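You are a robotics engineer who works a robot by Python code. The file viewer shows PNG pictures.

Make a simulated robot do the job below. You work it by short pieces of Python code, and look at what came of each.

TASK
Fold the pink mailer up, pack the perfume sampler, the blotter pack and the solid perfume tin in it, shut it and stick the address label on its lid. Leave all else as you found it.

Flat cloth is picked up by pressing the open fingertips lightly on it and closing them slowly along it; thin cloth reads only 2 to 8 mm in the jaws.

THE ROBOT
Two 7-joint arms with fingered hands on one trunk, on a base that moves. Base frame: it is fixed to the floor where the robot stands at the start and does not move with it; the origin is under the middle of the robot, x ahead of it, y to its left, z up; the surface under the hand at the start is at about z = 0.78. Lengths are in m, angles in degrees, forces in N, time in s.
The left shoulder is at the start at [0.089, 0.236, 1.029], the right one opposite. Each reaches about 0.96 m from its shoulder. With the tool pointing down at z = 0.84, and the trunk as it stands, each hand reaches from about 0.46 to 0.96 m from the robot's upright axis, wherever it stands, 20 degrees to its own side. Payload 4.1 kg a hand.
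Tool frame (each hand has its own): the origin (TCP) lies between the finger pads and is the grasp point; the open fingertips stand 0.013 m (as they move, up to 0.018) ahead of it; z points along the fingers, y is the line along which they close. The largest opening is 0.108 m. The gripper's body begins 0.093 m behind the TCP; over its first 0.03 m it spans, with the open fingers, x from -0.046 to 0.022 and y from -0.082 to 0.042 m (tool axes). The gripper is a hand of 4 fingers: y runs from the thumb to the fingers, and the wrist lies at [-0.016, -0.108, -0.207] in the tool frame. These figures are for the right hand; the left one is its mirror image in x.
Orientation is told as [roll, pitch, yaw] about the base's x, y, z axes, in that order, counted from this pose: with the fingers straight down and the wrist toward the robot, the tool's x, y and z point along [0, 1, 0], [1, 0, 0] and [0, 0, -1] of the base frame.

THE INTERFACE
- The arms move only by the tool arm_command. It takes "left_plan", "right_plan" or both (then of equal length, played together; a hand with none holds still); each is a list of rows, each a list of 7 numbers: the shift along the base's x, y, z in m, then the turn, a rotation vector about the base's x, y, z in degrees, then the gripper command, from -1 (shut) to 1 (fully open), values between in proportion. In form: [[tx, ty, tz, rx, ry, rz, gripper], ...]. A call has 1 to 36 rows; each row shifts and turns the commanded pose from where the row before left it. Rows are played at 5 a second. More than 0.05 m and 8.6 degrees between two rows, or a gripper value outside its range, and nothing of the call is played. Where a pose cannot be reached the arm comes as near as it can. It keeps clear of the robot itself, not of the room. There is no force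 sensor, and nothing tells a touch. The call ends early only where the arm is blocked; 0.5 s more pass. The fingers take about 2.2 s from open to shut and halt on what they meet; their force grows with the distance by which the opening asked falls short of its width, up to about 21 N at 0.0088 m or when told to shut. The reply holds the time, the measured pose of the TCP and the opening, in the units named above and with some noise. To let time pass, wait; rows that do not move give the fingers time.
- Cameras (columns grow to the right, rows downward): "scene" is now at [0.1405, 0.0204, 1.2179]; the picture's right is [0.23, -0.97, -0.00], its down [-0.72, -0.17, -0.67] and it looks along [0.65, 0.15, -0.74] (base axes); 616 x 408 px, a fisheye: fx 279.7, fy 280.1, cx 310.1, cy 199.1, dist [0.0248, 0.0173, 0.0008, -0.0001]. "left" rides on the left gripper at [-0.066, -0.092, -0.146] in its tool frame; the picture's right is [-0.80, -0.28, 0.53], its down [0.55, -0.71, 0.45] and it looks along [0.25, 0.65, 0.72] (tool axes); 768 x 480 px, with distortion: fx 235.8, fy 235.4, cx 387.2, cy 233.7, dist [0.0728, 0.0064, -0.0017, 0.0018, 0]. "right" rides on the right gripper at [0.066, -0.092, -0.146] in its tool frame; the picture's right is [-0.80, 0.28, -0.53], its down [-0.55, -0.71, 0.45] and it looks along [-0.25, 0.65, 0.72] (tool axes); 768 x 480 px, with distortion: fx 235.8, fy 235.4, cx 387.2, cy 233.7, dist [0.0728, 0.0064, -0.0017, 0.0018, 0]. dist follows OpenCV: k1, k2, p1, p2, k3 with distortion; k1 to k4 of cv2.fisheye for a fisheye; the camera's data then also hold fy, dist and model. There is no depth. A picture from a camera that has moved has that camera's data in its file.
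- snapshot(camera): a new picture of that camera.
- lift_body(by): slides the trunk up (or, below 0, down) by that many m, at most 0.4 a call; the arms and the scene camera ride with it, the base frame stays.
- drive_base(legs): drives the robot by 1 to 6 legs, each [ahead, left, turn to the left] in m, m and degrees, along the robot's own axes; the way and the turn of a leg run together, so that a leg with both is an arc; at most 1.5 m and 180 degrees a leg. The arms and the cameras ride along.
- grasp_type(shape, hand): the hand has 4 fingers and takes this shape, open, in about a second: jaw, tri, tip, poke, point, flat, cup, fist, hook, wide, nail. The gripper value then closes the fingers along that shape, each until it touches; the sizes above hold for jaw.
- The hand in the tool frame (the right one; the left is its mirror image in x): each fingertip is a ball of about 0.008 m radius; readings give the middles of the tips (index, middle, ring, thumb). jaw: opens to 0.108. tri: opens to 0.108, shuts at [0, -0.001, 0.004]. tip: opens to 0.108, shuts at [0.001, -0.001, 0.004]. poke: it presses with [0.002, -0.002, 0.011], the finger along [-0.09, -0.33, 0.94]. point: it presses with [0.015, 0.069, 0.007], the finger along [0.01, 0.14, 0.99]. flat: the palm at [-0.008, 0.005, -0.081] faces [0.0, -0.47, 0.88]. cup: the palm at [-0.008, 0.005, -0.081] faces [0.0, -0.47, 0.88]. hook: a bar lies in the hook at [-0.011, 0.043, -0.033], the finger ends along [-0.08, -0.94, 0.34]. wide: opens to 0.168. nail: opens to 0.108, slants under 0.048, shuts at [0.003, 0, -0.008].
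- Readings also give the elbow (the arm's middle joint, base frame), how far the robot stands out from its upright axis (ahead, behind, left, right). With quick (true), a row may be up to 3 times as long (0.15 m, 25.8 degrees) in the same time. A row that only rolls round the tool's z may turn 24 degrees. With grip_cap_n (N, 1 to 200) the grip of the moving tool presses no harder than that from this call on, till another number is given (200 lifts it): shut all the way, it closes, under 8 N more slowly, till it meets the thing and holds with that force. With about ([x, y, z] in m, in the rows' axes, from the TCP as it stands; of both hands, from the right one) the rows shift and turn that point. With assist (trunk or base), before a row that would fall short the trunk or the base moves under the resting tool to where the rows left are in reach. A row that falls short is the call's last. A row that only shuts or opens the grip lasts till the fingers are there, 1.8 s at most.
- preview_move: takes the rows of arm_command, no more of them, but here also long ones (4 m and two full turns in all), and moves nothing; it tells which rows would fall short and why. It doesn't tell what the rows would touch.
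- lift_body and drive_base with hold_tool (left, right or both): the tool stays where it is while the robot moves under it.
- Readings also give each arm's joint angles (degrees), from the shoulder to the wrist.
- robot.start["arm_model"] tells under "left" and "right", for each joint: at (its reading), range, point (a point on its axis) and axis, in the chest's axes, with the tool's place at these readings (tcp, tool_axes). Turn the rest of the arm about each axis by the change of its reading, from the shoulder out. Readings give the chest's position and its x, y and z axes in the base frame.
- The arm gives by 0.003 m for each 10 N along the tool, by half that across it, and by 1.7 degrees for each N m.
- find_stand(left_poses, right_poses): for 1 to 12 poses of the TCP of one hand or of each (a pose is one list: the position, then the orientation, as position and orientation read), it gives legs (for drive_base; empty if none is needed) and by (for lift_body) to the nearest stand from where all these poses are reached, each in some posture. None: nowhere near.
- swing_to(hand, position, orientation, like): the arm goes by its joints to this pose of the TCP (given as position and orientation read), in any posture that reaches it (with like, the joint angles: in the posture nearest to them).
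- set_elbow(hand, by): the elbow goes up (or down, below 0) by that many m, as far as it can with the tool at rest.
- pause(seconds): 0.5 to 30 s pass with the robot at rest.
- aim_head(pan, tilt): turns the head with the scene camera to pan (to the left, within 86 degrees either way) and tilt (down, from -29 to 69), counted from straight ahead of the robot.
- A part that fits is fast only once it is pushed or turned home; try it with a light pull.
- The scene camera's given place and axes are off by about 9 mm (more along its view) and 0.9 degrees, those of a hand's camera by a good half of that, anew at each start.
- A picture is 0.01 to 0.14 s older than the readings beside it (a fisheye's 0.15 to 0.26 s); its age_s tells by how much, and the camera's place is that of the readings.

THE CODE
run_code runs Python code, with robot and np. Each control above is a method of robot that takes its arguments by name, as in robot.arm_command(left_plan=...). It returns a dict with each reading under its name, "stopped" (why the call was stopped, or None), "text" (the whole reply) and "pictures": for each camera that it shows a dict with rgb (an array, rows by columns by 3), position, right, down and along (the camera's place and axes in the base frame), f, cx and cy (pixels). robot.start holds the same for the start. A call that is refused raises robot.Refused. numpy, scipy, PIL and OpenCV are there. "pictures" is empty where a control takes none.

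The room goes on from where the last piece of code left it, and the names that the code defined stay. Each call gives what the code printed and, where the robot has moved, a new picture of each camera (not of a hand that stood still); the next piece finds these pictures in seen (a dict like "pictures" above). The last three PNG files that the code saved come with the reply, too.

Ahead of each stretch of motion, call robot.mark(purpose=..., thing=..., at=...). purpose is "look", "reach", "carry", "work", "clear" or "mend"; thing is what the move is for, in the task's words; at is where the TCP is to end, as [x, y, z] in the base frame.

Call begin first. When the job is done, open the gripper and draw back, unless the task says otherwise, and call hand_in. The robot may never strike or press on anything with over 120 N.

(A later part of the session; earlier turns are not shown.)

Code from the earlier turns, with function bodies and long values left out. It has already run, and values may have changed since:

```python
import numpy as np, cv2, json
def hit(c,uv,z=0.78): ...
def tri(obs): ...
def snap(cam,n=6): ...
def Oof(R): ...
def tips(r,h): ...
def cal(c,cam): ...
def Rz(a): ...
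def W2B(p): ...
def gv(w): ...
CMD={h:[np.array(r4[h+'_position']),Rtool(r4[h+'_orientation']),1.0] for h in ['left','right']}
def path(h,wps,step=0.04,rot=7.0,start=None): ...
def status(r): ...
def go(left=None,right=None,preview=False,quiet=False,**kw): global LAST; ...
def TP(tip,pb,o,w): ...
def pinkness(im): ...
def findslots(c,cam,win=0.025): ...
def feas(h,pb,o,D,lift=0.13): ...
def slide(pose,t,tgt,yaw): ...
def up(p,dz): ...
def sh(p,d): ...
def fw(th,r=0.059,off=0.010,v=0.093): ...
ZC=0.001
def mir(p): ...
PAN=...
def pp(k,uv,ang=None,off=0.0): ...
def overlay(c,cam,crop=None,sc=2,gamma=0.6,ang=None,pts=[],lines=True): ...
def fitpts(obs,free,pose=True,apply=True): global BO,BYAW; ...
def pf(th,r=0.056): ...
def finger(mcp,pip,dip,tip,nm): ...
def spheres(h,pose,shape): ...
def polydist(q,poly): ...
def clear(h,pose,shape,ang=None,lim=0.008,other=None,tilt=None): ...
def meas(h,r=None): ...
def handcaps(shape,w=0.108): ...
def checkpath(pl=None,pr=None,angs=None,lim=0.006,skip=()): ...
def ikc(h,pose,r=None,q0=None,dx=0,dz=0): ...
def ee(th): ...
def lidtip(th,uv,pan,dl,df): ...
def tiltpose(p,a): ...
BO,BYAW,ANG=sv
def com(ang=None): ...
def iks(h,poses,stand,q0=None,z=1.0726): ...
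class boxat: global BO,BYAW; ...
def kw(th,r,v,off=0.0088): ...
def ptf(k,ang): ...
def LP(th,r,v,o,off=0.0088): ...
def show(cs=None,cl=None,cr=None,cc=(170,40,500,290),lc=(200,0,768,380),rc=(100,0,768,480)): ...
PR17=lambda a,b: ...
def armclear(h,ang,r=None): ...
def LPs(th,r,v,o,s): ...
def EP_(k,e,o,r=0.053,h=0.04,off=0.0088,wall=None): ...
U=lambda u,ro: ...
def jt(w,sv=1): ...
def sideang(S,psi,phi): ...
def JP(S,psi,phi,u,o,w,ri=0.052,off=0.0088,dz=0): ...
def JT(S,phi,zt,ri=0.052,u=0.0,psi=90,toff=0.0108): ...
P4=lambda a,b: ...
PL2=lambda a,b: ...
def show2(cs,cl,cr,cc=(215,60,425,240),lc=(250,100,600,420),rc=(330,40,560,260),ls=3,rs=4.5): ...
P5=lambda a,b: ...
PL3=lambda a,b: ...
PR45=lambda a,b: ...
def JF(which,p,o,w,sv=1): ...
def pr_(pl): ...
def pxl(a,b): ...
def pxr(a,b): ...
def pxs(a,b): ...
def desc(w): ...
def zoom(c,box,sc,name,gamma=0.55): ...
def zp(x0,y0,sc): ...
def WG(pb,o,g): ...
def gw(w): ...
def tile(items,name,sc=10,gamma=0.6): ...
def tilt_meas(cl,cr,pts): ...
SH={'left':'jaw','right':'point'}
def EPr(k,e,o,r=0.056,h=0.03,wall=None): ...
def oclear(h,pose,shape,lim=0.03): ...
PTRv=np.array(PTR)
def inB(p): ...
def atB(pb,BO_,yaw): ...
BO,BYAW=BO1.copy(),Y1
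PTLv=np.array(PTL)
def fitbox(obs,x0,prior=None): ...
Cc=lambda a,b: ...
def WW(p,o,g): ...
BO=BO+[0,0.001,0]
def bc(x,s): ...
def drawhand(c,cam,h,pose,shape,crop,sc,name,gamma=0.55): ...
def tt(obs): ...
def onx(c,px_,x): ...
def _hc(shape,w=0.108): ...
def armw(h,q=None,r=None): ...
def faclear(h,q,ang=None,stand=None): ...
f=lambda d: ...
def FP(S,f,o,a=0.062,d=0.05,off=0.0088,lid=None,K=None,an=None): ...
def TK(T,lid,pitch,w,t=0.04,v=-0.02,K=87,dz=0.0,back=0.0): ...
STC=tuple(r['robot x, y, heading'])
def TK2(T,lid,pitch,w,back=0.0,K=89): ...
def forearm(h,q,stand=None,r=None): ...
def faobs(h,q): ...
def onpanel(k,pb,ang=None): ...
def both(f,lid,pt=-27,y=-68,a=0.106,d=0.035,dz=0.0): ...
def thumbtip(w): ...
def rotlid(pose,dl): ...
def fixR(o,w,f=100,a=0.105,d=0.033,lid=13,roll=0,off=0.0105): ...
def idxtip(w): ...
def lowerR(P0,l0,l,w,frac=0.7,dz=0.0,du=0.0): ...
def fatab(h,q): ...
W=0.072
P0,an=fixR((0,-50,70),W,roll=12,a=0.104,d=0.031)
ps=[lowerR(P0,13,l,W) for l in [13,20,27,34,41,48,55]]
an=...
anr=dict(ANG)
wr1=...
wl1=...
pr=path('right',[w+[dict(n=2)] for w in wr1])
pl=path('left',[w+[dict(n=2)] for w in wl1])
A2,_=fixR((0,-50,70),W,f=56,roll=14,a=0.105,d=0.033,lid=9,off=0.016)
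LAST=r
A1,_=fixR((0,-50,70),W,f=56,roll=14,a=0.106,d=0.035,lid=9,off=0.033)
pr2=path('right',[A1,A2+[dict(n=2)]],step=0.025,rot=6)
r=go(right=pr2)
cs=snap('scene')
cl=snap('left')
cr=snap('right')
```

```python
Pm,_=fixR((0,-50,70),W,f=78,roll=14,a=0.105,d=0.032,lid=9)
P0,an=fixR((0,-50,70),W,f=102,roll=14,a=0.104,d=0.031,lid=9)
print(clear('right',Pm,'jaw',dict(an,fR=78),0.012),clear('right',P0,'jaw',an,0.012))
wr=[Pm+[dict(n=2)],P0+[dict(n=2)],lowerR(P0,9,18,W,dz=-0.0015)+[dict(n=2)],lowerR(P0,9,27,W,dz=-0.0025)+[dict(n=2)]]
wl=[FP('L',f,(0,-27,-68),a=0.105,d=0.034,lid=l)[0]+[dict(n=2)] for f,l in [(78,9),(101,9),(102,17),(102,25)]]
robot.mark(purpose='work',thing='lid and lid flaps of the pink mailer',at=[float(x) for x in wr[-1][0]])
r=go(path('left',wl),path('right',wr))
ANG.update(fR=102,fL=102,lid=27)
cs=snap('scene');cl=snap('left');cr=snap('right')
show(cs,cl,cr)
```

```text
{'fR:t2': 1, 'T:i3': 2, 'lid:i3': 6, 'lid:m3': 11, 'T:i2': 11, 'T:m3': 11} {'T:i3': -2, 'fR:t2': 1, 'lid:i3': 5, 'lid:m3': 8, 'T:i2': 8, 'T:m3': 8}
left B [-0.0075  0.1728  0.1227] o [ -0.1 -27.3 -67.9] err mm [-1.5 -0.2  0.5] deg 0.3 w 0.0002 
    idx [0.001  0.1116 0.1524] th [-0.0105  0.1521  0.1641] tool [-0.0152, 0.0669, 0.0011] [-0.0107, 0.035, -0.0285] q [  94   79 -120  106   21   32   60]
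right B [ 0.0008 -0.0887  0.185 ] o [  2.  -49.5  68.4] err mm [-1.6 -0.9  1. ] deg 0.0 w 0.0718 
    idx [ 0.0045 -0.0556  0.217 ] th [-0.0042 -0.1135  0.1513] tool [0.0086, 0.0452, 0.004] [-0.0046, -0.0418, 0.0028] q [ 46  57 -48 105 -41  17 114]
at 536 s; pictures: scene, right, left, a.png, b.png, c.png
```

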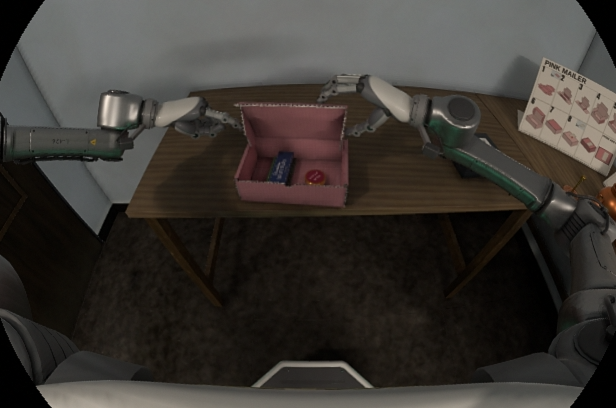

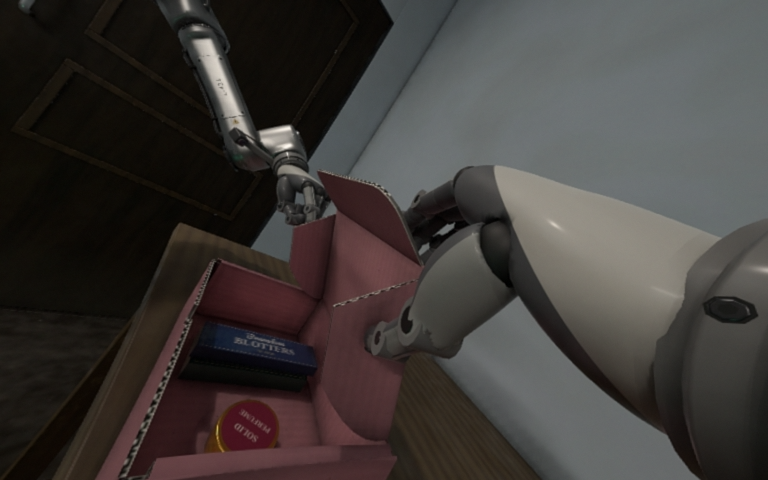

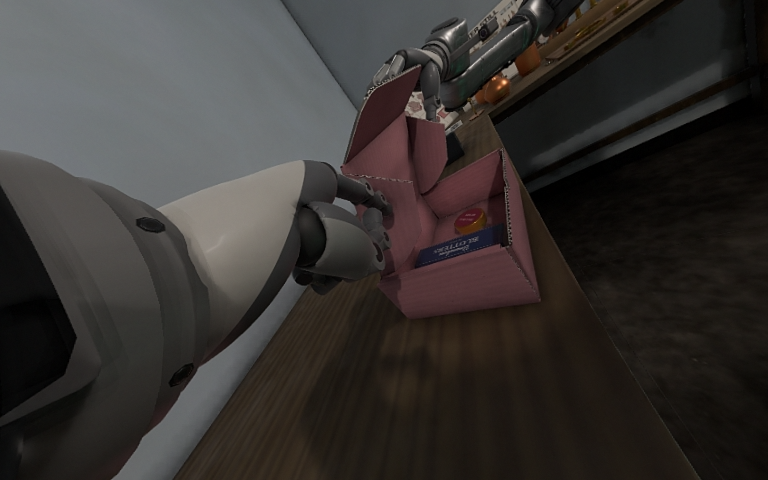

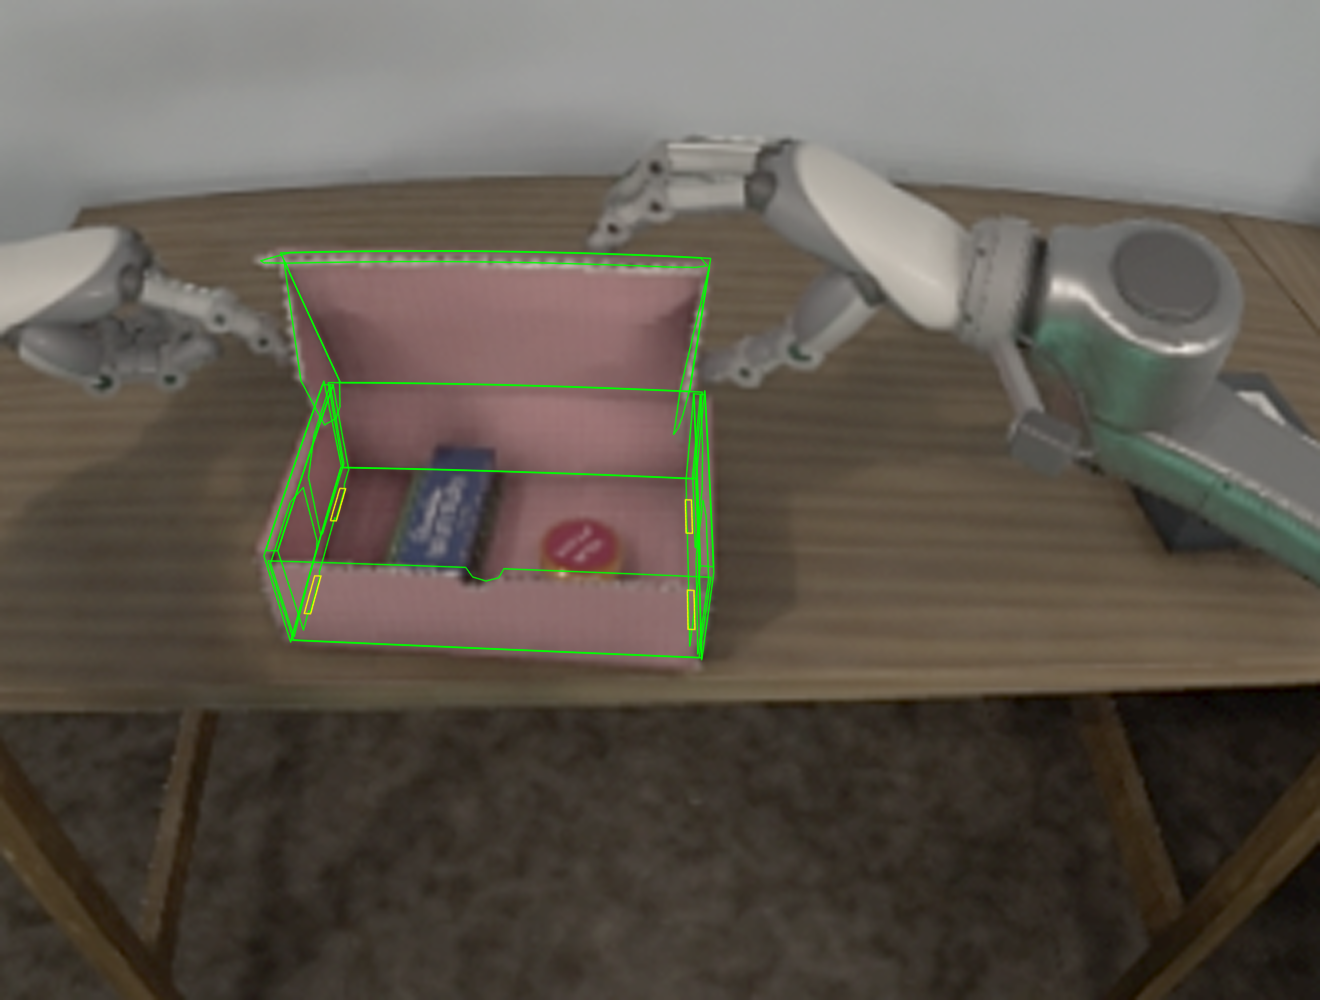

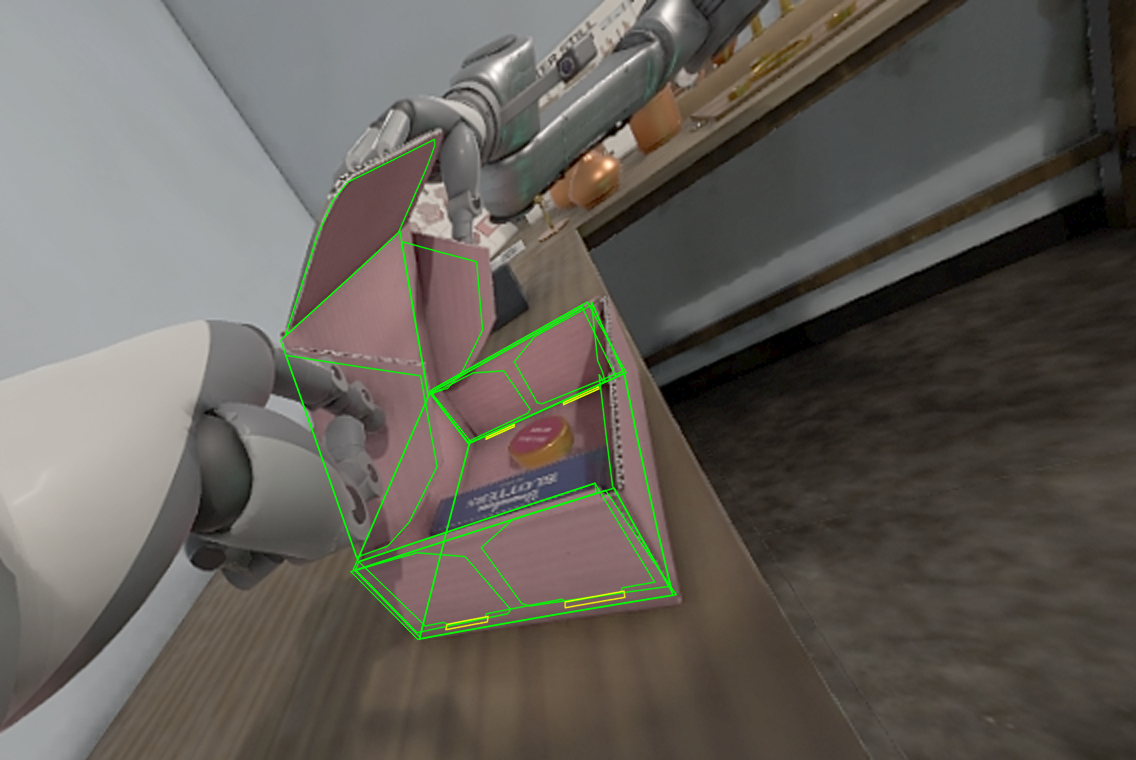

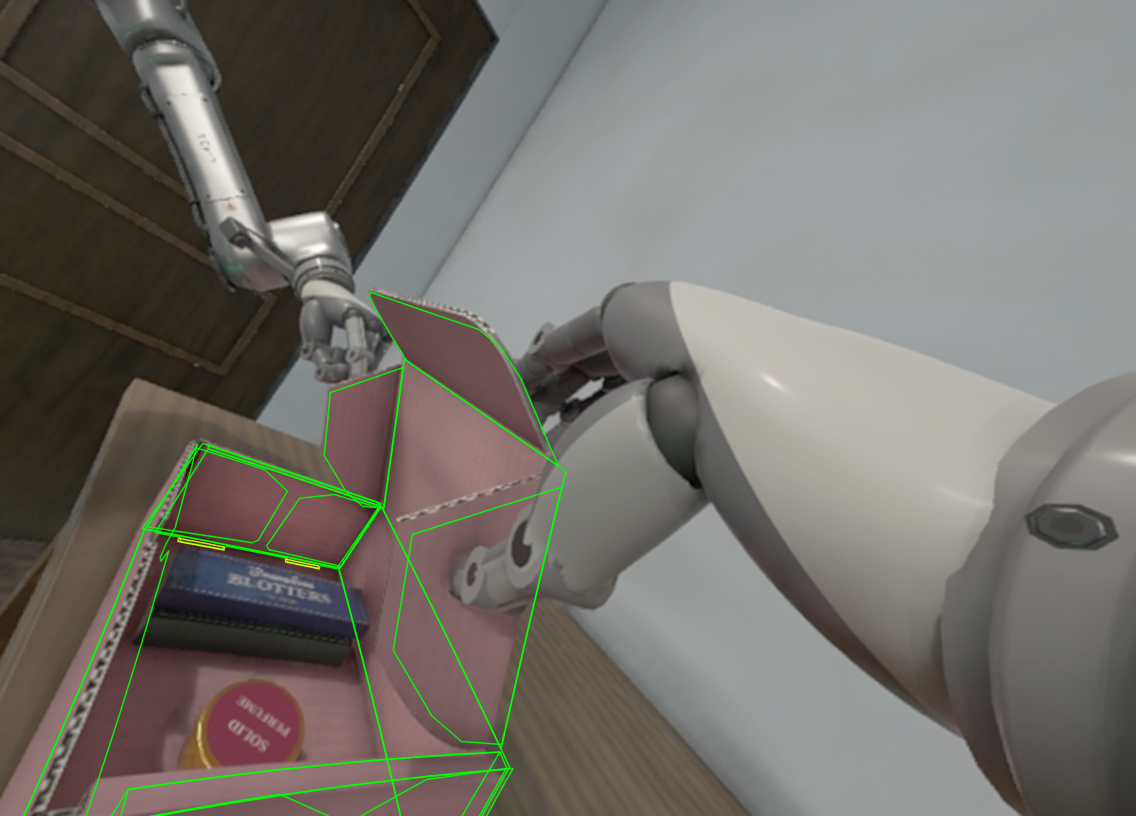

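```python
a=zp(200,0,2); b=zp(170,40,4); c=zp(100,0,1.7)
obs=[(cl,'left','base',(-0.0775,0.1205),a(681,601)),(cl,'left','base',(0.0775,0.1205),a(421,637)),(cl,'left','fR',(0.267,-0.1715),a(489,249)),(cl,'left','fL',(0.267,0.1715),a(421,365)),(cl,'left','T',(0.358,-0.099),a(440,132)),(cl,'left','T',(0.2965,0.105),a(284,338)),
(cr,'right','T',(0.2965,0.105),c(404,356)),(cr,'right','fR',(0.267,-0.1715),c(398,521)),(cr,'right','fL',(0.267,0.1715),c(324,385)),(cr,'right','T',(0.358,0.099),c(371,290)),(cr,'right','oR',(0.078,-0.1915),c(512,776)),
(cs,'scene','base',(-0.0775,-0.1195),b(698,669)),(cs,'scene','base',(-0.0775,0.1195),b(288,642)),(cs,'scene','T',(0.2965,-0.105),b(703,266)),(cs,'scene','T',(0.2965,0.105),b(287,254))]
fitpts(obs,['lid','fR','fL','T'])
print(onpanel('fR',W2B(tips(LAST,'right'))[3])-[0.1475,-0.11,0],onpanel('fL',W2B(tips(LAST,'left'))[0])-[0.1475,0.11,0],onpanel('T',W2B(tips(LAST,'right'))[0])-[0.2965,0,0],BO,BYAW)
zoom(cl,(350,160,480,300),8,'b.png',0.7); zoom(cr,(260,250,440,480),5,'c.png',0.7)
```

```text
shift mm [-6.1 -0.1] turn -1.6 {'lid': np.float64(26.3), 'fR': np.float64(103.3), 'fL': np.float64(102.5), 'T': np.float64(35.8)} res [ 0.7 -1.6  0.3 -0.5 -2.8  2.6  0.7  2.8 -1.   0.8  1.2 -3.   0.7  1.5 -0.4  1.5  2.5  2.6  0.1  1.2 -5.9 -0.1  0.1  0.6 -0.3  0.6 -0.1 -0.6  0.8 -0.4]
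[ 0.1028 -0.0304 -0.0102] [ 0.1042  0.0311 -0.0092] [ 0.0068 -0.0548 -0.008 ] [0.4153 0.3985 0.78  ] -6.021685805277764
at 536 s; pictures: b.png, c.png
```

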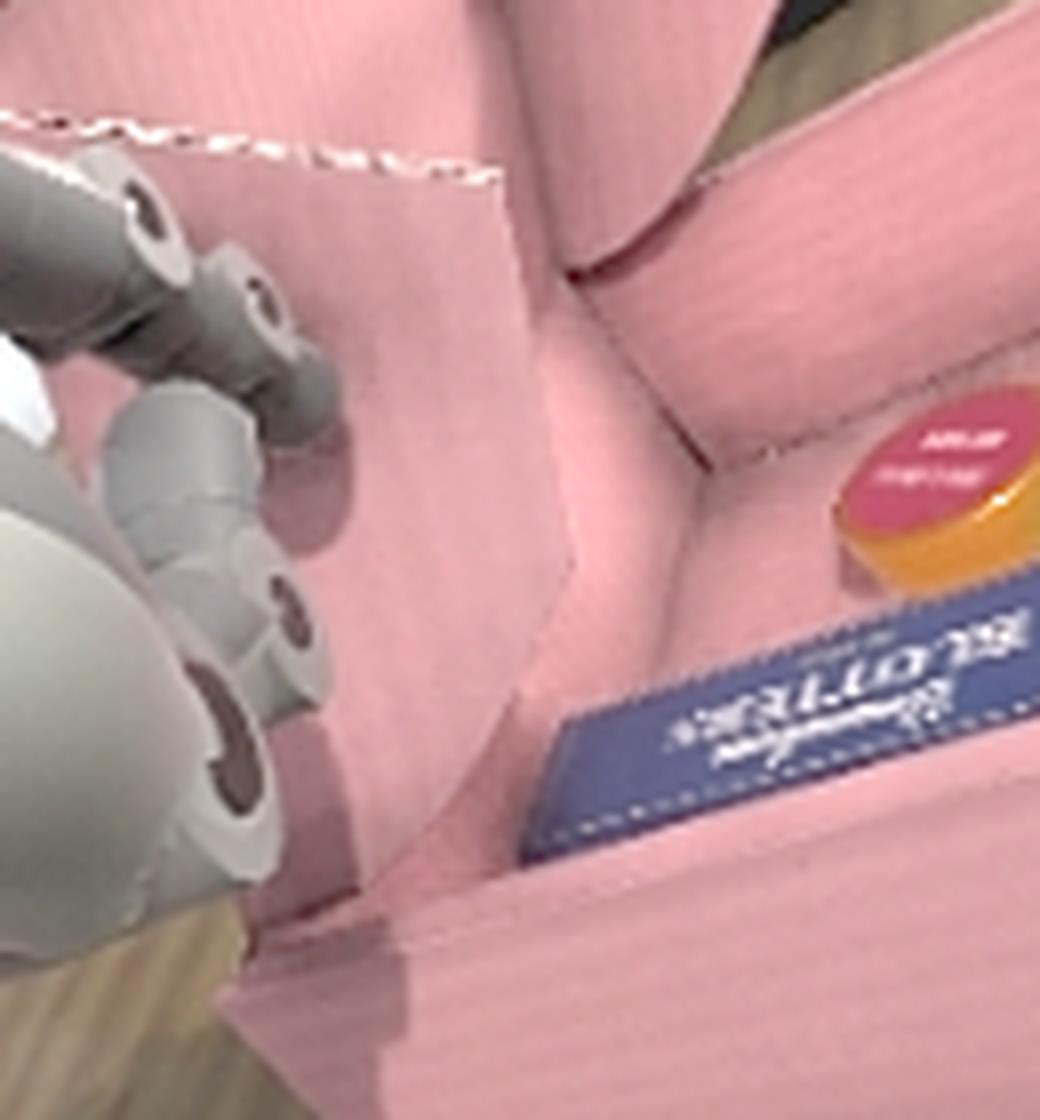

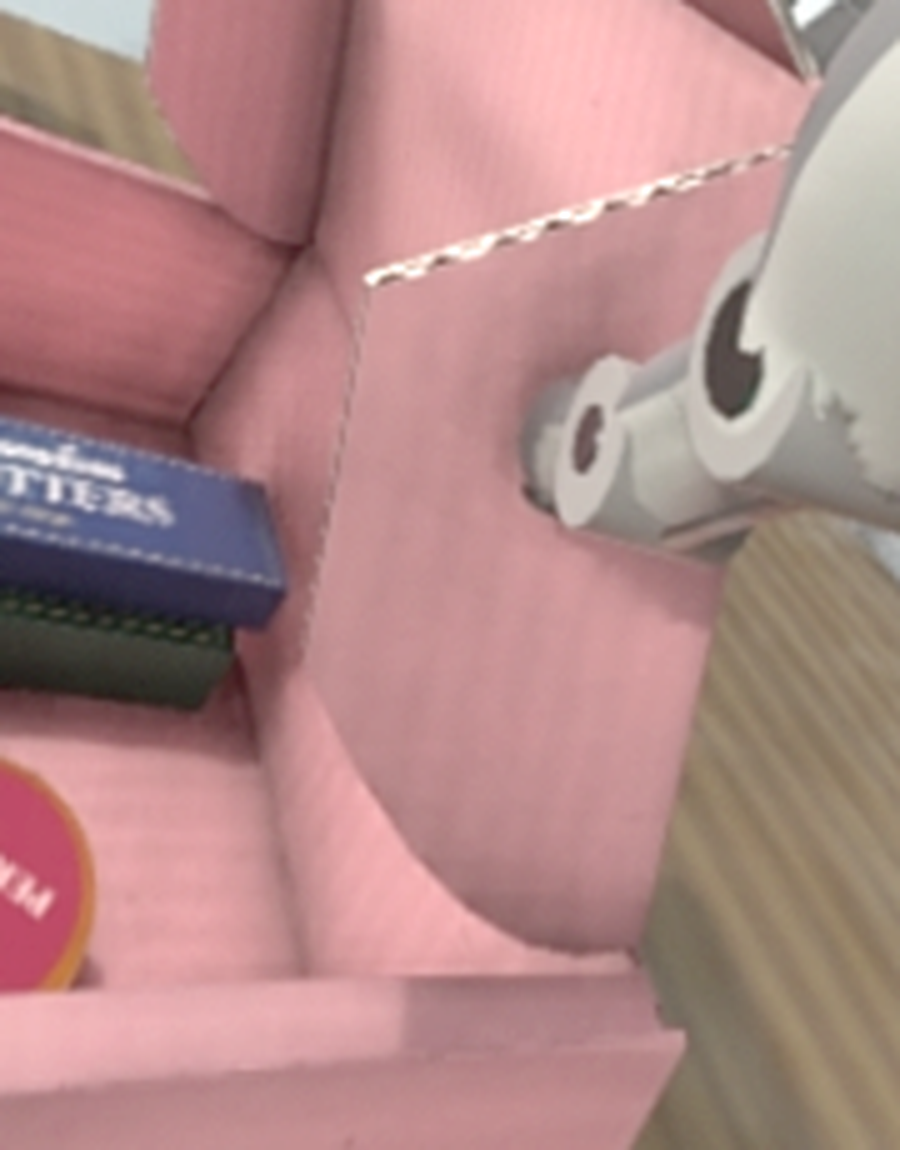

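```python
P1=list(CMD['right']); l1=ANG['lid']
ls=[35,44,54]
wr=[lowerR(P1,l1,l,W,frac=0.6,dz=-0.0005)+[dict(n=2)] for l in ls]
wl=[FP('L',f,(0,-27,-68),a=0.104,d=0.032,lid=l)[0]+[dict(n=2)] for f,l in zip([102,101,99],ls)]
for l,p,pL,q in zip(ls,wr,wl,iks('right',wr,STC)):
    an=dict(ANG); an.update(lid=l,fR=100,fL=100)
    print(l,onpanel('fR',W2B(p[0]+p[1]@thumbtip(W)),an)-[0.1475,-0.11,0],q,faobs('right',q[0]),fatab('right',q[0]),clear('right',p[:3],'jaw',an,0.014),clear('left',pL[:3],'point',an,0.014))
robot.mark(purpose='work',thing='lid and lid flaps of the pink mailer',at=[float(x) for x in wr[-1][0]])
r=go(path('left',wl),path('right',wr)); print(r['right_elbow'])
ANG.update(fR=100,fL=99,lid=54)
cs=snap('scene');cl=snap('left');cr=snap('right')
show(cs,cl,cr)
```

```text
35 [ 0.1023 -0.0345 -0.0093] (array([ 42,  57, -49, 109, -36,  14, 101]), np.float64(0.0), 35, array([ 0.1 , -0.15,  0.94])) {'disp': 121, 'label': 111} 110 {'T:i3': -3, 'lid:i3': -1, 'fR:t2': 0, 'T:i2': 7, 'lid:m3': 9, 'T:m3': 9, 'lid:i2': 12} {'fL:i3': -1, 'fL:i2': 4}
44 [ 0.1048 -0.0378 -0.0099] (array([ 37,  56, -47, 112, -35,  12,  91]), np.float64(0.0), 32, array([ 0.09, -0.15,  0.92])) {'disp': 130, 'label': 120} 90 {'T:i3': -3, 'lid:i3': -1, 'fR:t2': 0, 'lid:m3': 8, 'T:i2': 8, 'T:m3': 9, 'lid:i2': 12} {'fL:i3': 0, 'fL:i2': 4}
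54 [ 0.1078 -0.0413 -0.0105] (array([ 31,  53, -44, 113, -37,  13,  83]), np.float64(0.0), 30, array([ 0.06, -0.15,  0.88])) {'disp': 141, 'label': 131} 66 {'T:i3': -3, 'lid:i3': -1, 'fR:t2': 1, 'lid:m3': 8, 'T:i2': 8, 'T:m3': 8, 'lid:i2': 12} {'fL:i3': 1, 'fL:i2': 5}
left B [-0.0361  0.1751  0.0764] o [ -0.3 -27.2 -68. ] err mm [-1.9 -0.  -0.4] deg 0.4 w 0.0002 
    idx [-0.0276  0.1143  0.1073] th [-0.0391  0.1544  0.1178] tool [-0.0149, 0.0671, -0.0002] [-0.0107, 0.035, -0.0285] q [  86   80 -118  108   22   31   53]
right B [-0.0404 -0.0884  0.1397] o [-24.1 -52.5  90.3] err mm [-1.1 -1.3  2. ] deg 0.2 w 0.0718 
    idx [-0.0458 -0.0549  0.1723] th [-0.0336 -0.1146  0.1031] tool [0.0075, 0.0463, 0.004] [-0.0054, -0.045, 0.004] q [ 30  51 -40 113 -50  16  95]
[0.0595, -0.1409, 0.8688]
at 538 s; pictures: scene, right, left, a.png, b.png, c.png
```

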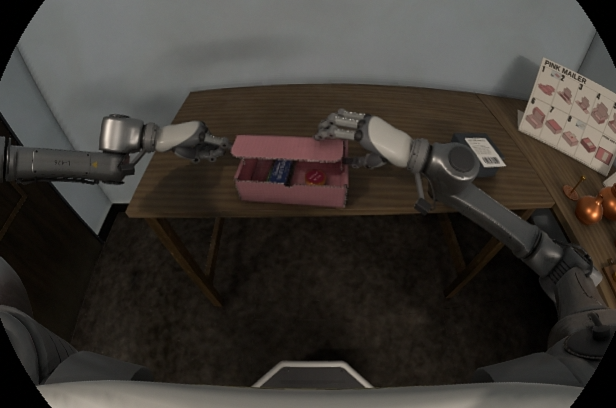

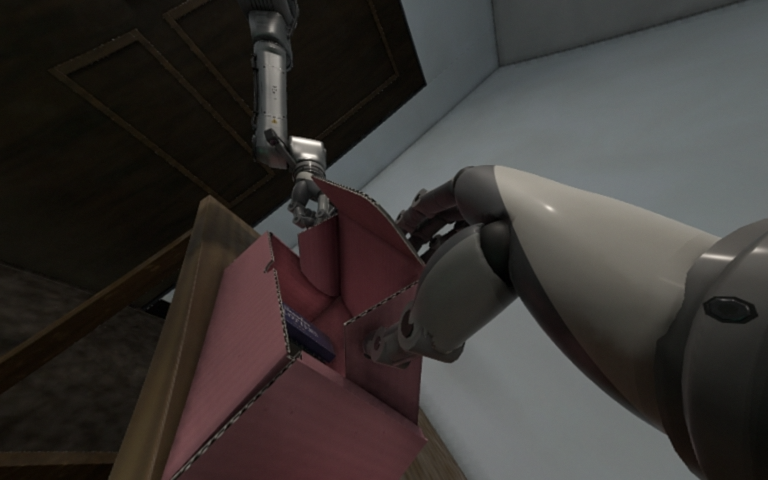

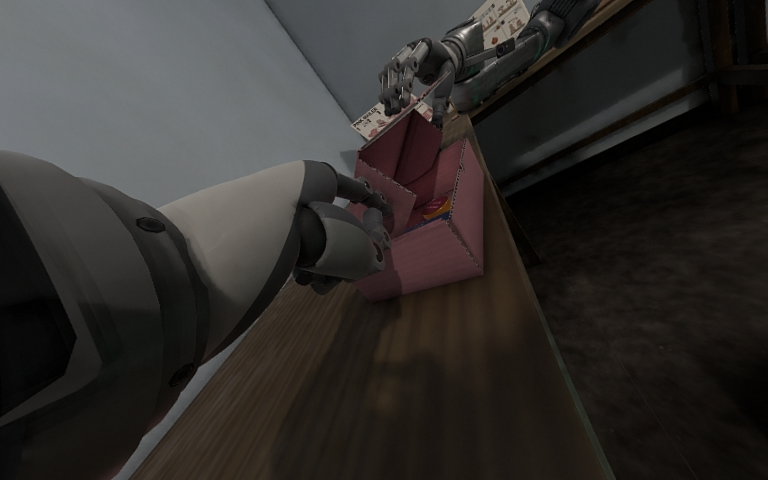

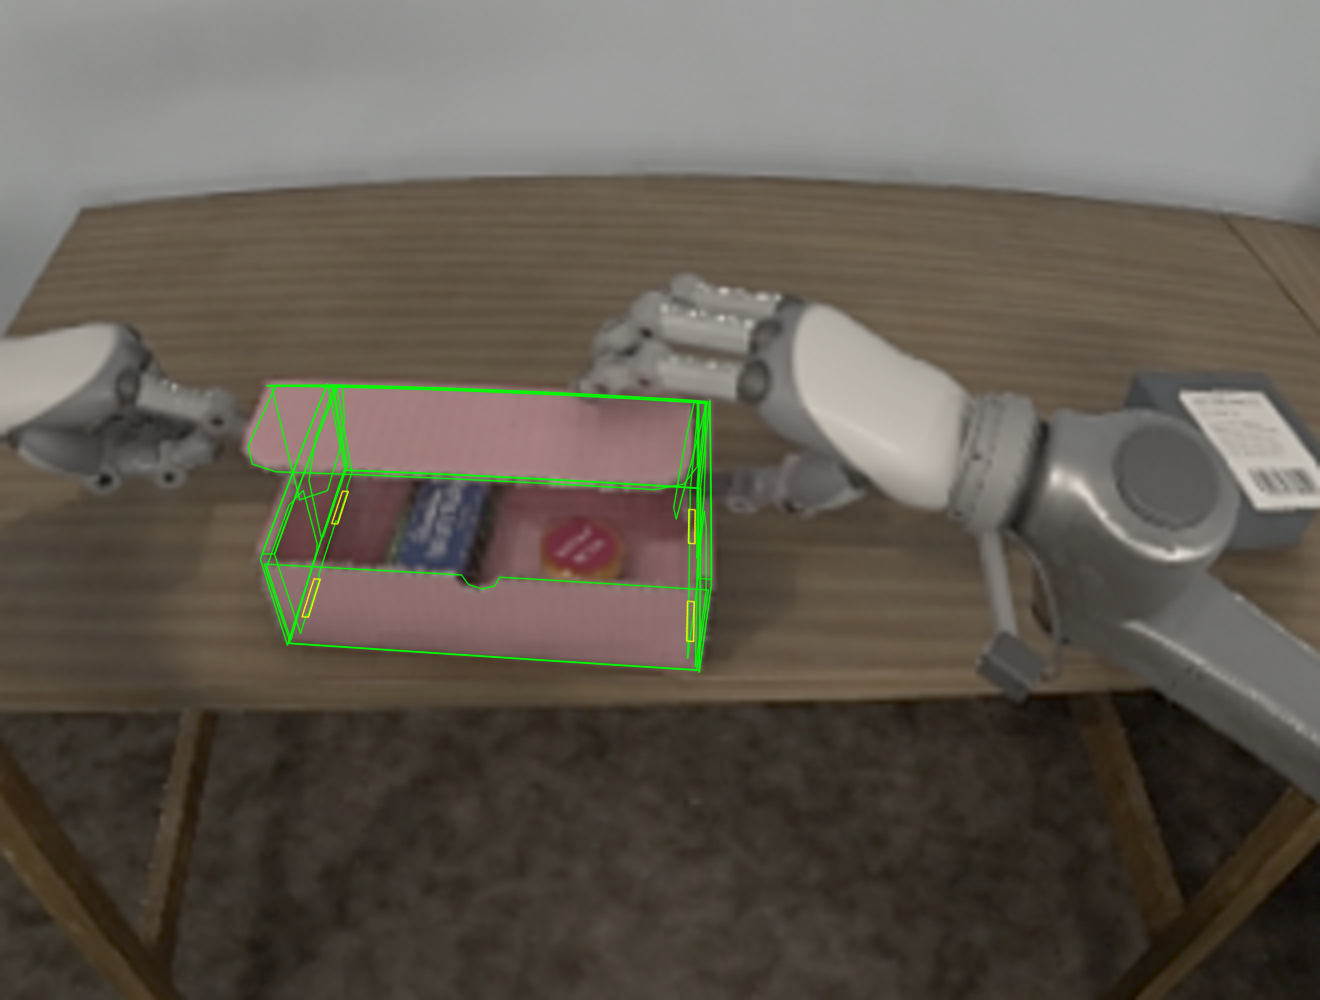

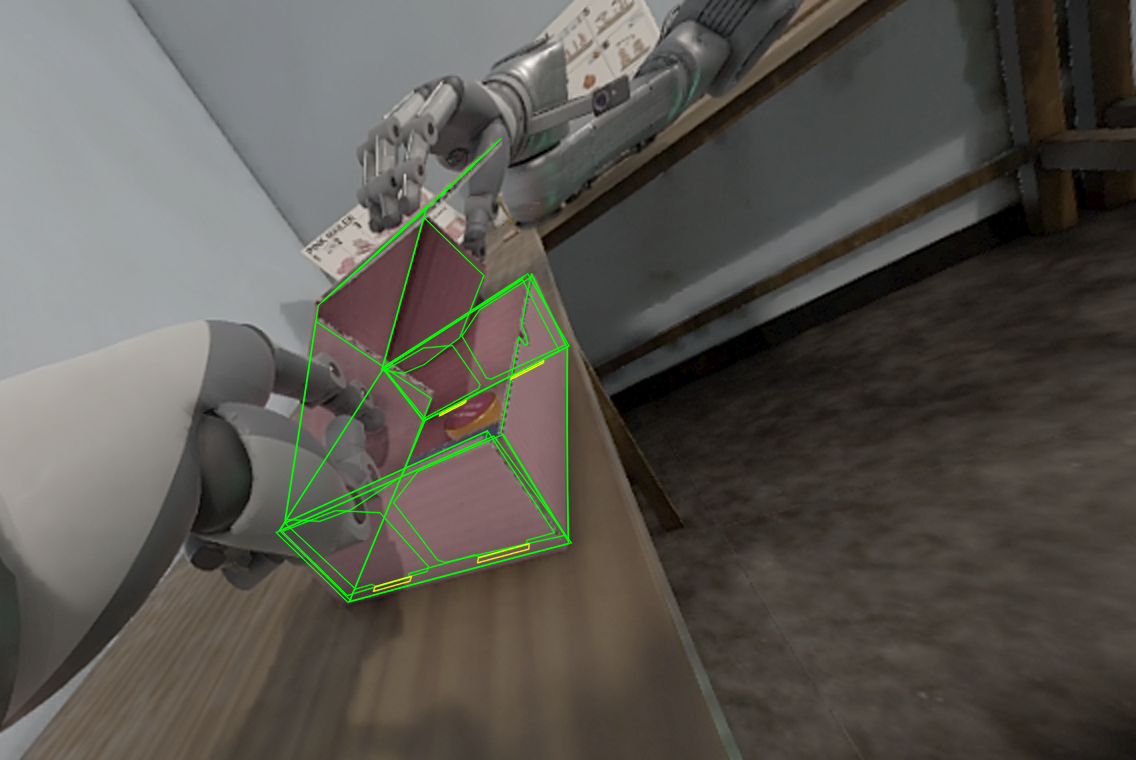

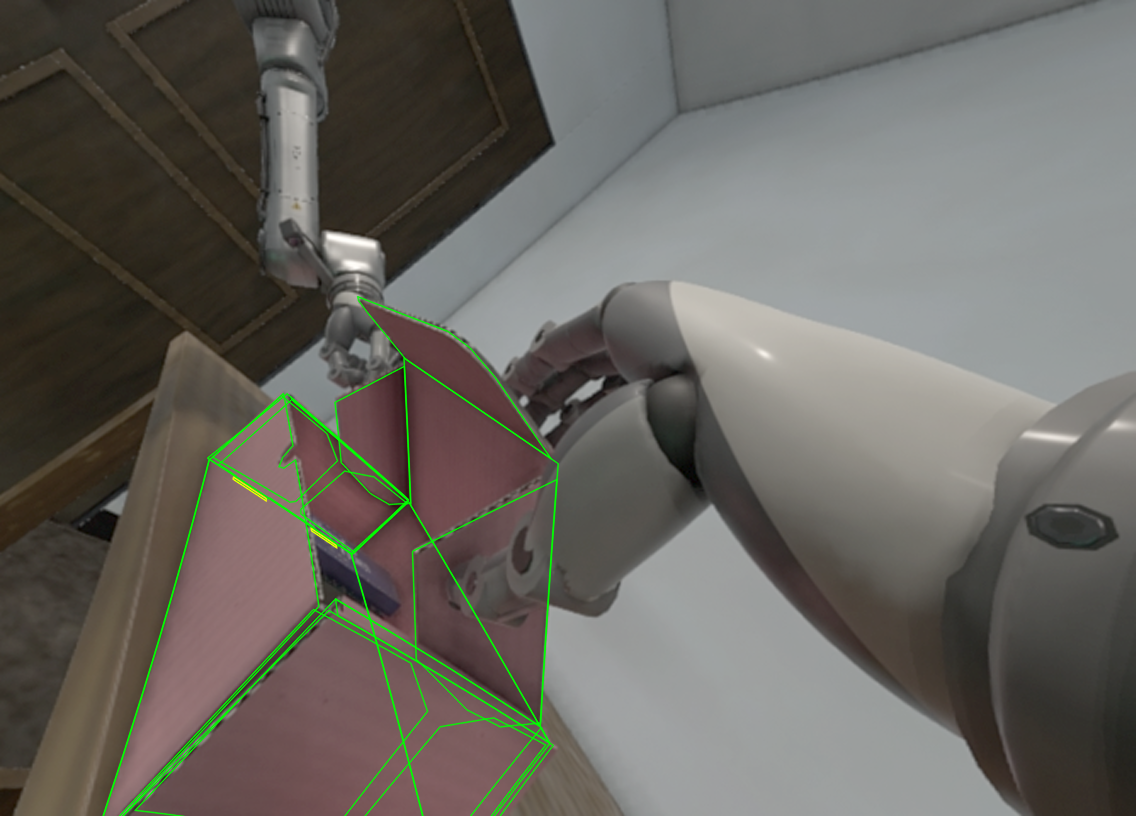

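```python
a=zp(200,0,2); b=zp(170,40,4); c=zp(100,0,1.7)
obs=[(cl,'left','base',(-0.0775,0.1205),a(567,547)),(cl,'left','base',(0.0775,0.1205),a(351,602)),(cl,'left','base',(-0.0775,-0.1205),a(566,348)),(cl,'left','fR',(0.267,-0.1715),a(484,273)),(cl,'left','fL',(0.267,0.1715),a(434,393)),(cl,'left','T',(0.2965,0.105),a(318,301)),
(cr,'right','T',(0.2965,0.105),c(404,357)),(cr,'right','fR',(0.267,-0.1715),c(415,550)),(cr,'right','fL',(0.267,0.1715),c(336,401)),(cr,'right','T',(0.358,0.099),c(361,299)),(cr,'right','oR',(0.078,-0.1915),c(555,746)),(cr,'right','base',(-0.0775,0.1205),c(209,458)),(cr,'right','F',(-0.1475,-0.118),c(318,606)),
(cs,'scene','base',(-0.0775,-0.1195),b(700,668)),(cs,'scene','base',(-0.0775,0.1195),b(289,643)),(cs,'scene','T',(0.2965,-0.105),b(702,401)),(cs,'scene','T',(0.2965,0.105),b(277,382))]
fitpts(obs,['lid','fR','fL','T','F'])
print(BO,BYAW)
for i in range(3): print(onpanel('T',W2B(tips(LAST,'right'))[i])-[0.2965,0,0])
print(W2B(tri([(cal(cr,'right'),c(541,725)),(cal(cl,'left'),a(385,368))])[0]) if False else '')
print(W2B(hit(cal(cr,'right'),c(555,746),0.852)),W2B(hit(cal(cr,'right'),c(541,725),0.852)),W2B(hit(cal(cr,'right'),c(408,502),0.852)),W2B(hit(cal(cl,'left'),a(385,368),0.852)))
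```

```text
shift mm [ 0.1 -0.3] turn 0.0 {'lid': np.float64(53.7), 'fR': np.float64(99.9), 'fL': np.float64(101.4), 'T': np.float64(34.7), 'F': np.float64(86.3)} res [ 1.4 -1.6 -1.8  0.2  0.9 -1.3 -0.7  0.6 -2.1  0.4  1.2 -0.3  1.4  1.1 -0.4  0.3  0.4  0.9  0.1  0.2 -1.  -0.3 -0.6 -0.1 -0.1  0.3 -0.1  0.7 -0.3  0.2 -1.1
 -0.2 -0.2  0.4]
[0.4154 0.3981 0.78  ] -6.010592548094238
[ 0.0056 -0.0546 -0.0098]
[-0.0099 -0.0623 -0.0115]
[-0.0249 -0.0741 -0.0162]

[[ 0.0847 -0.1171  0.072 ]] [[ 0.0812 -0.108   0.072 ]] [[0.0757 0.114  0.072 ]] [[ 0.0736 -0.1141  0.072 ]]
at 538 s; pictures: none, as the robot has not moved
```

```python
def ringtip(w): return np.array([c for c in handcaps('jaw',w) if c[0]=='r3'][0][2],float)/1000
def CURL(T,lid,t,o,v=-0.068,off=0.0088,w=W):
    an=dict(ANG); an.update(T=T,lid=lid,fR=91,fL=91)
    p=pp('T',(0.2965+t,v),an,-off)[0]
    return TP(ringtip(w),p,o,w),an
def settle(p,an,target=0.0,keys=('T','lid')):
    p=[p[0].copy(),p[1],p[2]]
    for it in range(6):
        Pw,Rr,N=spheres('right',p,'jaw'); Pb=W2B(Pw); m=np.array([n[0] in 'imr' for n in N]); d=1
        for k in keys:
            R,t=ptf(k,an); q=(Pb[m]-t)@R; d=min(d,(np.hypot(polydist(q[:,:2],PAN[k][3]),q[:,2]-ZC)-Rr[m]-0.0008).min())
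        p[0][2]-=(d-target)
    return p
print(clear('right',CMD['right'],'jaw',ANG,0.012), clear('right',meas('right') if False else CMD['right'],'jaw',ANG,0.012))
S=[]
for T,lid,t,o,v in [(35,54,-0.012,(-14,-51,84),-0.078),(37,54,0.012,(-4,-48,76),-0.074),(42,54,0.034,(0,-45,70),-0.07),(48,54.5,0.051,(0,-43,67),-0.068)]:
    p,an=CURL(T,lid,t,o,v,off=0.02); p=settle(p,an,-0.001); S.append((p,an))
for T,lid,t,o in [(58,55.5,0.050,(0,-42,66)),(68,56.5,0.049,(0,-41,65)),(78,58,0.047,(0,-40,64)),(88,59.5,0.046,(0,-39,63)),(97,61,0.044,(0,-38,62)),(104,63,0.042,(0,-37,62)),(104,67,0.040,(0,-36,62)),(102,71,0.036,(0,-36,62))]:
    S.append(CURL(T,lid,t,o,off=0.0075))
hw=[FP('L',91,(0,-27,-70),a=0.10,d=0.028,lid=54,off=0.022)[0],TP(PTLv,(0.03,0.135,0.13),(0,-25,-78),.108),TP(PTLv,(0.075,0.07,0.118),(0,-24,-84),.108),TP(PTLv,(0.080,0.005,0.10),(0,-23,-86),.108),TP(PTLv,(0.080,0.0,0.086),(0,-23,-86),.108)]
HOLD=TP(PTLv,(0.080,0.0,0.0765),(0,-23,-86),.108)
for (p,an),q in zip(S,iks('right',[s[0] for s in S],STC)):
    print(an['T'],an['lid'],W2B(p[0]+p[1]@ringtip(W)),q[0],q[2],faobs('right',q[0]),fatab('right',q[0]),clear('right',p,'jaw',an,0.012,other=('left',HOLD,'point')))
pl=path('left',hw,step=0.03)
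for p,q in zip(pl,iks('left',pl,STC)): print(W2B(p[0]+p[1]@PTLv),q[0],q[2],fatab('left',q[0]),clear('left',p,'point',dict(ANG,fL=91),0.015,other=('right',CMD['right'],'jaw')))
```

```text
{'T:i3': -4, 'lid:i3': -1, 'fR:t2': 0, 'lid:m3': 7, 'T:i2': 7, 'T:m3': 7, 'lid:i2': 12} {'T:i3': -4, 'lid:i3': -1, 'fR:t2': 0, 'lid:m3': 7, 'T:i2': 7, 'T:m3': 7, 'lid:i2': 12}
35 54 [-0.0286 -0.078   0.1781] [ 31  56 -44 115 -42  15  96] 29 {'disp': 141, 'label': 130} 78 {'T:i3': -1, 'lid:m3': 3, 'T:m3': 3, 'fR:t2': 6, 'T:i2': 11}
37 54 [-0.0533 -0.074   0.1737] [ 37  63 -54 121 -37   7 100] 22 {'disp': 165, 'label': 150} 100 {'T:i3': -1, 'T:m3': 0, 'T:r3': 3, 'lid:r3': 8, 'T:i2': 12}
42 54 [-0.0769 -0.07    0.1676] [ 43  68 -64 129 -34  -4 101] 15 {'disp': 202, 'label': 183} 131 {'T:m3': -1, 'T:r3': 0, 'T:i3': 1, 'T:m2': 12}
48 54.5 [-0.096  -0.068   0.1574] [ 48  70 -73 134 -33 -14 100] 9 {'disp': 227, 'label': 204} 149 {'T:r3': -1, 'T:m3': 0, 'T:m2': 12}
58 55.5 [-0.0926 -0.068   0.1463] [ 48  69 -74 134 -32 -16  99] 9 {'disp': 228, 'label': 205} 147 {'T:r3': -1, 'T:m3': 2}
68 56.5 [-0.0901 -0.068   0.1356] [ 48  69 -76 134 -31 -18  97] 9 {'disp': 230, 'label': 206} 144 {'T:r3': -1, 'T:m3': 5, 'T:r2': 11}
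78 58 [-0.0858 -0.068   0.1252] [ 48  68 -77 134 -30 -19  96] 10 {'disp': 232, 'label': 206} 143 {'T:r3': -1, 'T:m3': 7, 'T:r2': 9}
88 59.5 [-0.0809 -0.068   0.1156] [ 49  67 -78 133 -29 -21  94] 10 {'disp': 227, 'label': 202} 138 {'T:r3': -1, 'T:r2': 7, 'T:m3': 10}
97 61 [-0.0754 -0.068   0.1089] [ 49  67 -79 133 -27 -22  93] 10 {'disp': 228, 'label': 203} 137 {'T:r3': -1, 'T:r2': 5, 'T:m3': 11}
104 63 [-0.0713 -0.068   0.103 ] [ 50  66 -80 132 -25 -22  91] 11 {'disp': 224, 'label': 199} 132 {'T:r3': -1, 'T:r2': 2}
104 67 [-0.0727 -0.068   0.0945] [ 50  66 -81 132 -24 -23  90] 11 {'disp': 226, 'label': 200} 131 {'T:r3': -1, 'T:r2': 1, 'lid:r1': 10, 'lid:r2': 10, 'T:r1': 10, 'F:m3': 12}
102 71 [-0.0747 -0.068   0.0883] [ 49  66 -80 132 -24 -23  89] 11 {'disp': 226, 'label': 201} 131 {'T:r3': -1, 'T:r2': 1, 'F:m3': 7, 'lid:r2': 7, 'F:r3': 9, 'lid:r1': 9, 'T:r1': 9}
[-0.0192  0.1315  0.1095] [ 72  79 -99  99   3  37  68] 45 111 {'fL:i3': 14}
[-0.0028  0.1325  0.1163] [ 68  75 -90  91  -7  44  77] 53 118 {'fL:i3': 14}
[0.0136 0.1337 0.1232] [ 67  71 -85  83 -13  51  82] 61 127 {}
[0.03  0.135 0.13 ] [ 67  67 -82  75 -17  57  84] 57 133 {}
[0.045  0.1133 0.126 ] [ 67  62 -79  70 -20  60  86] 55 133 {}
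[0.06   0.0916 0.122 ] [ 68  57 -78  65 -22  62  86] 52 131 {}
[0.075 0.07  0.118] [ 69  52 -78  59 -23  65  86] 49 124 {}
[0.0767 0.0483 0.112 ] [ 69  50 -77  59 -25  64  88] 50 121 {}
[0.0783 0.0267 0.106 ] [ 70  48 -77  58 -27  63  88] 51 125 {}
[0.08  0.005 0.1  ] [ 70  45 -76  57 -28  62  89] 52 119 {}
[ 0.08  -0.     0.086] [ 69  44 -76  57 -29  62  89] 53 105 {'lid:i3': 4, 'K:i3': 6, 'lid:t1': 6, 'lid:t2': 8, 'K:t1': 9, 'lid:t0': 9, 'fL:t0': 10, 'K:t2': 11, 'K:t0': 12, 'lid:i2': 12, 'sL:t0': 13, 'iL:t0': 13, 'fL:t1': 14}
at 538 s; pictures: none, as the robot has not moved
```

```python
OH=(0,-9,-86)
hw=[FP('L',91,(0,-26,-70),a=0.10,d=0.028,lid=54,off=0.022)[0],TP(PTLv,(0.03,0.135,0.13),(0,-20,-77),.108),TP(PTLv,(0.075,0.07,0.118),(0,-13,-83),.108),TP(PTLv,(0.0815,0.005,0.10),OH,.108),TP(PTLv,(0.0815,0.0,0.088),OH,.108)]
HOLD=TP(PTLv,(0.0815,0.0,0.0765),OH,.108)
pl=path('left',hw,step=0.035)
for p,q in zip(pl,iks('left',pl,STC)): print(W2B(p[0]+p[1]@PTLv),q[0],q[2],clear('left',p,'point',dict(ANG,fL=91),0.018,other=('right',CMD['right'],'jaw')))
go(left=pl,preview=True);
```

```text
[-0.0192  0.1315  0.1095] [  73   79 -100   98    1   37   70] 45 {'fL:i3': 14}
[0.0055 0.1331 0.1198] [ 71  74 -92  88 -11  46  82] 55 {'lid:i3': 15, 'fL:i3': 15}
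[0.03  0.135 0.13 ] [ 72  69 -87  77 -19  55  88] 59 {}
[0.045  0.1132 0.126 ] [ 73  64 -84  72 -25  58  92] 57 {'lid:i3': 15, 'fL:i3': 15}
[0.06   0.0915 0.122 ] [ 74  59 -83  67 -29  61  94] 54 {}
[0.075 0.07  0.118] [ 76  54 -82  61 -32  64  95] 51 {}
[0.0783 0.0374 0.109 ] [ 77  50 -82  60 -35  64  98] 51 {}
[0.0815 0.005  0.1   ] [ 78  46 -82  58 -38  64 100] 51 {'lid:i3': 16}
[ 0.0815 -0.      0.088 ] [ 77  45 -81  58 -40  63 100] 51 {'lid:i3': 7, 'K:i3': 8, 'lid:i2': 16}
9 rows; every row is in reach
left fingertips at the last pose, as now bent (base frame): [[0.495, 0.39, 0.867], [0.523, 0.472, 0.916], [0.54, 0.476, 0.921], [0.5, 0.427, 0.891]]
at 538 s; pictures: scene
```

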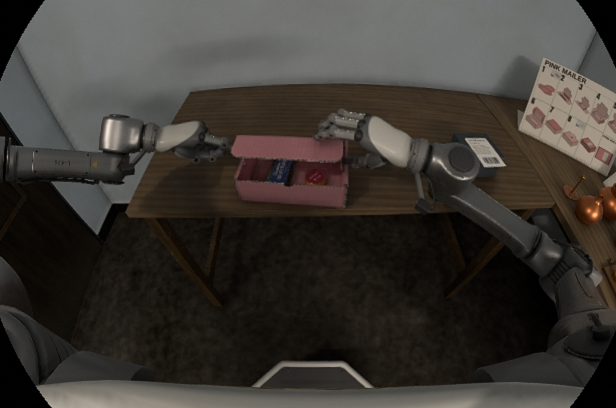

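```python
robot.mark(purpose='reach',thing='hinge line of the pink mailer, to steady it',at=[float(x) for x in pl[-1][0]])
r=go(left=pl)
ANG.update(fL=90)
cs=snap('scene');cl=snap('left');cr=snap('right')
show(cs,cl,cr)
```

```text
left B [0.0908 0.0674 0.0784] o [ -0.1  -9.  -86. ] err mm [-0.6 -0.6  1.6] deg 0.1 w 0.1039 
    idx [ 0.0803 -0.001   0.0902] th [0.0823 0.0366 0.112 ] tool [-0.0153, 0.0685, -0.0011] [-0.0107, 0.035, -0.0285] q [  98   47 -125   69    4   51   77]
right B [-0.0414 -0.089   0.1381] o [-24.1 -52.6  90.2] err mm [-2.  -2.2  0.4] deg 0.3 w 0.0717 
    idx [-0.0468 -0.0555  0.1708] th [-0.0348 -0.1151  0.1015] tool [0.0075, 0.0463, 0.004] [-0.0054, -0.045, 0.004] q [ 30  51 -40 113 -50  15  95]
at 541 s; pictures: scene, left, a.png, b.png, c.png
```

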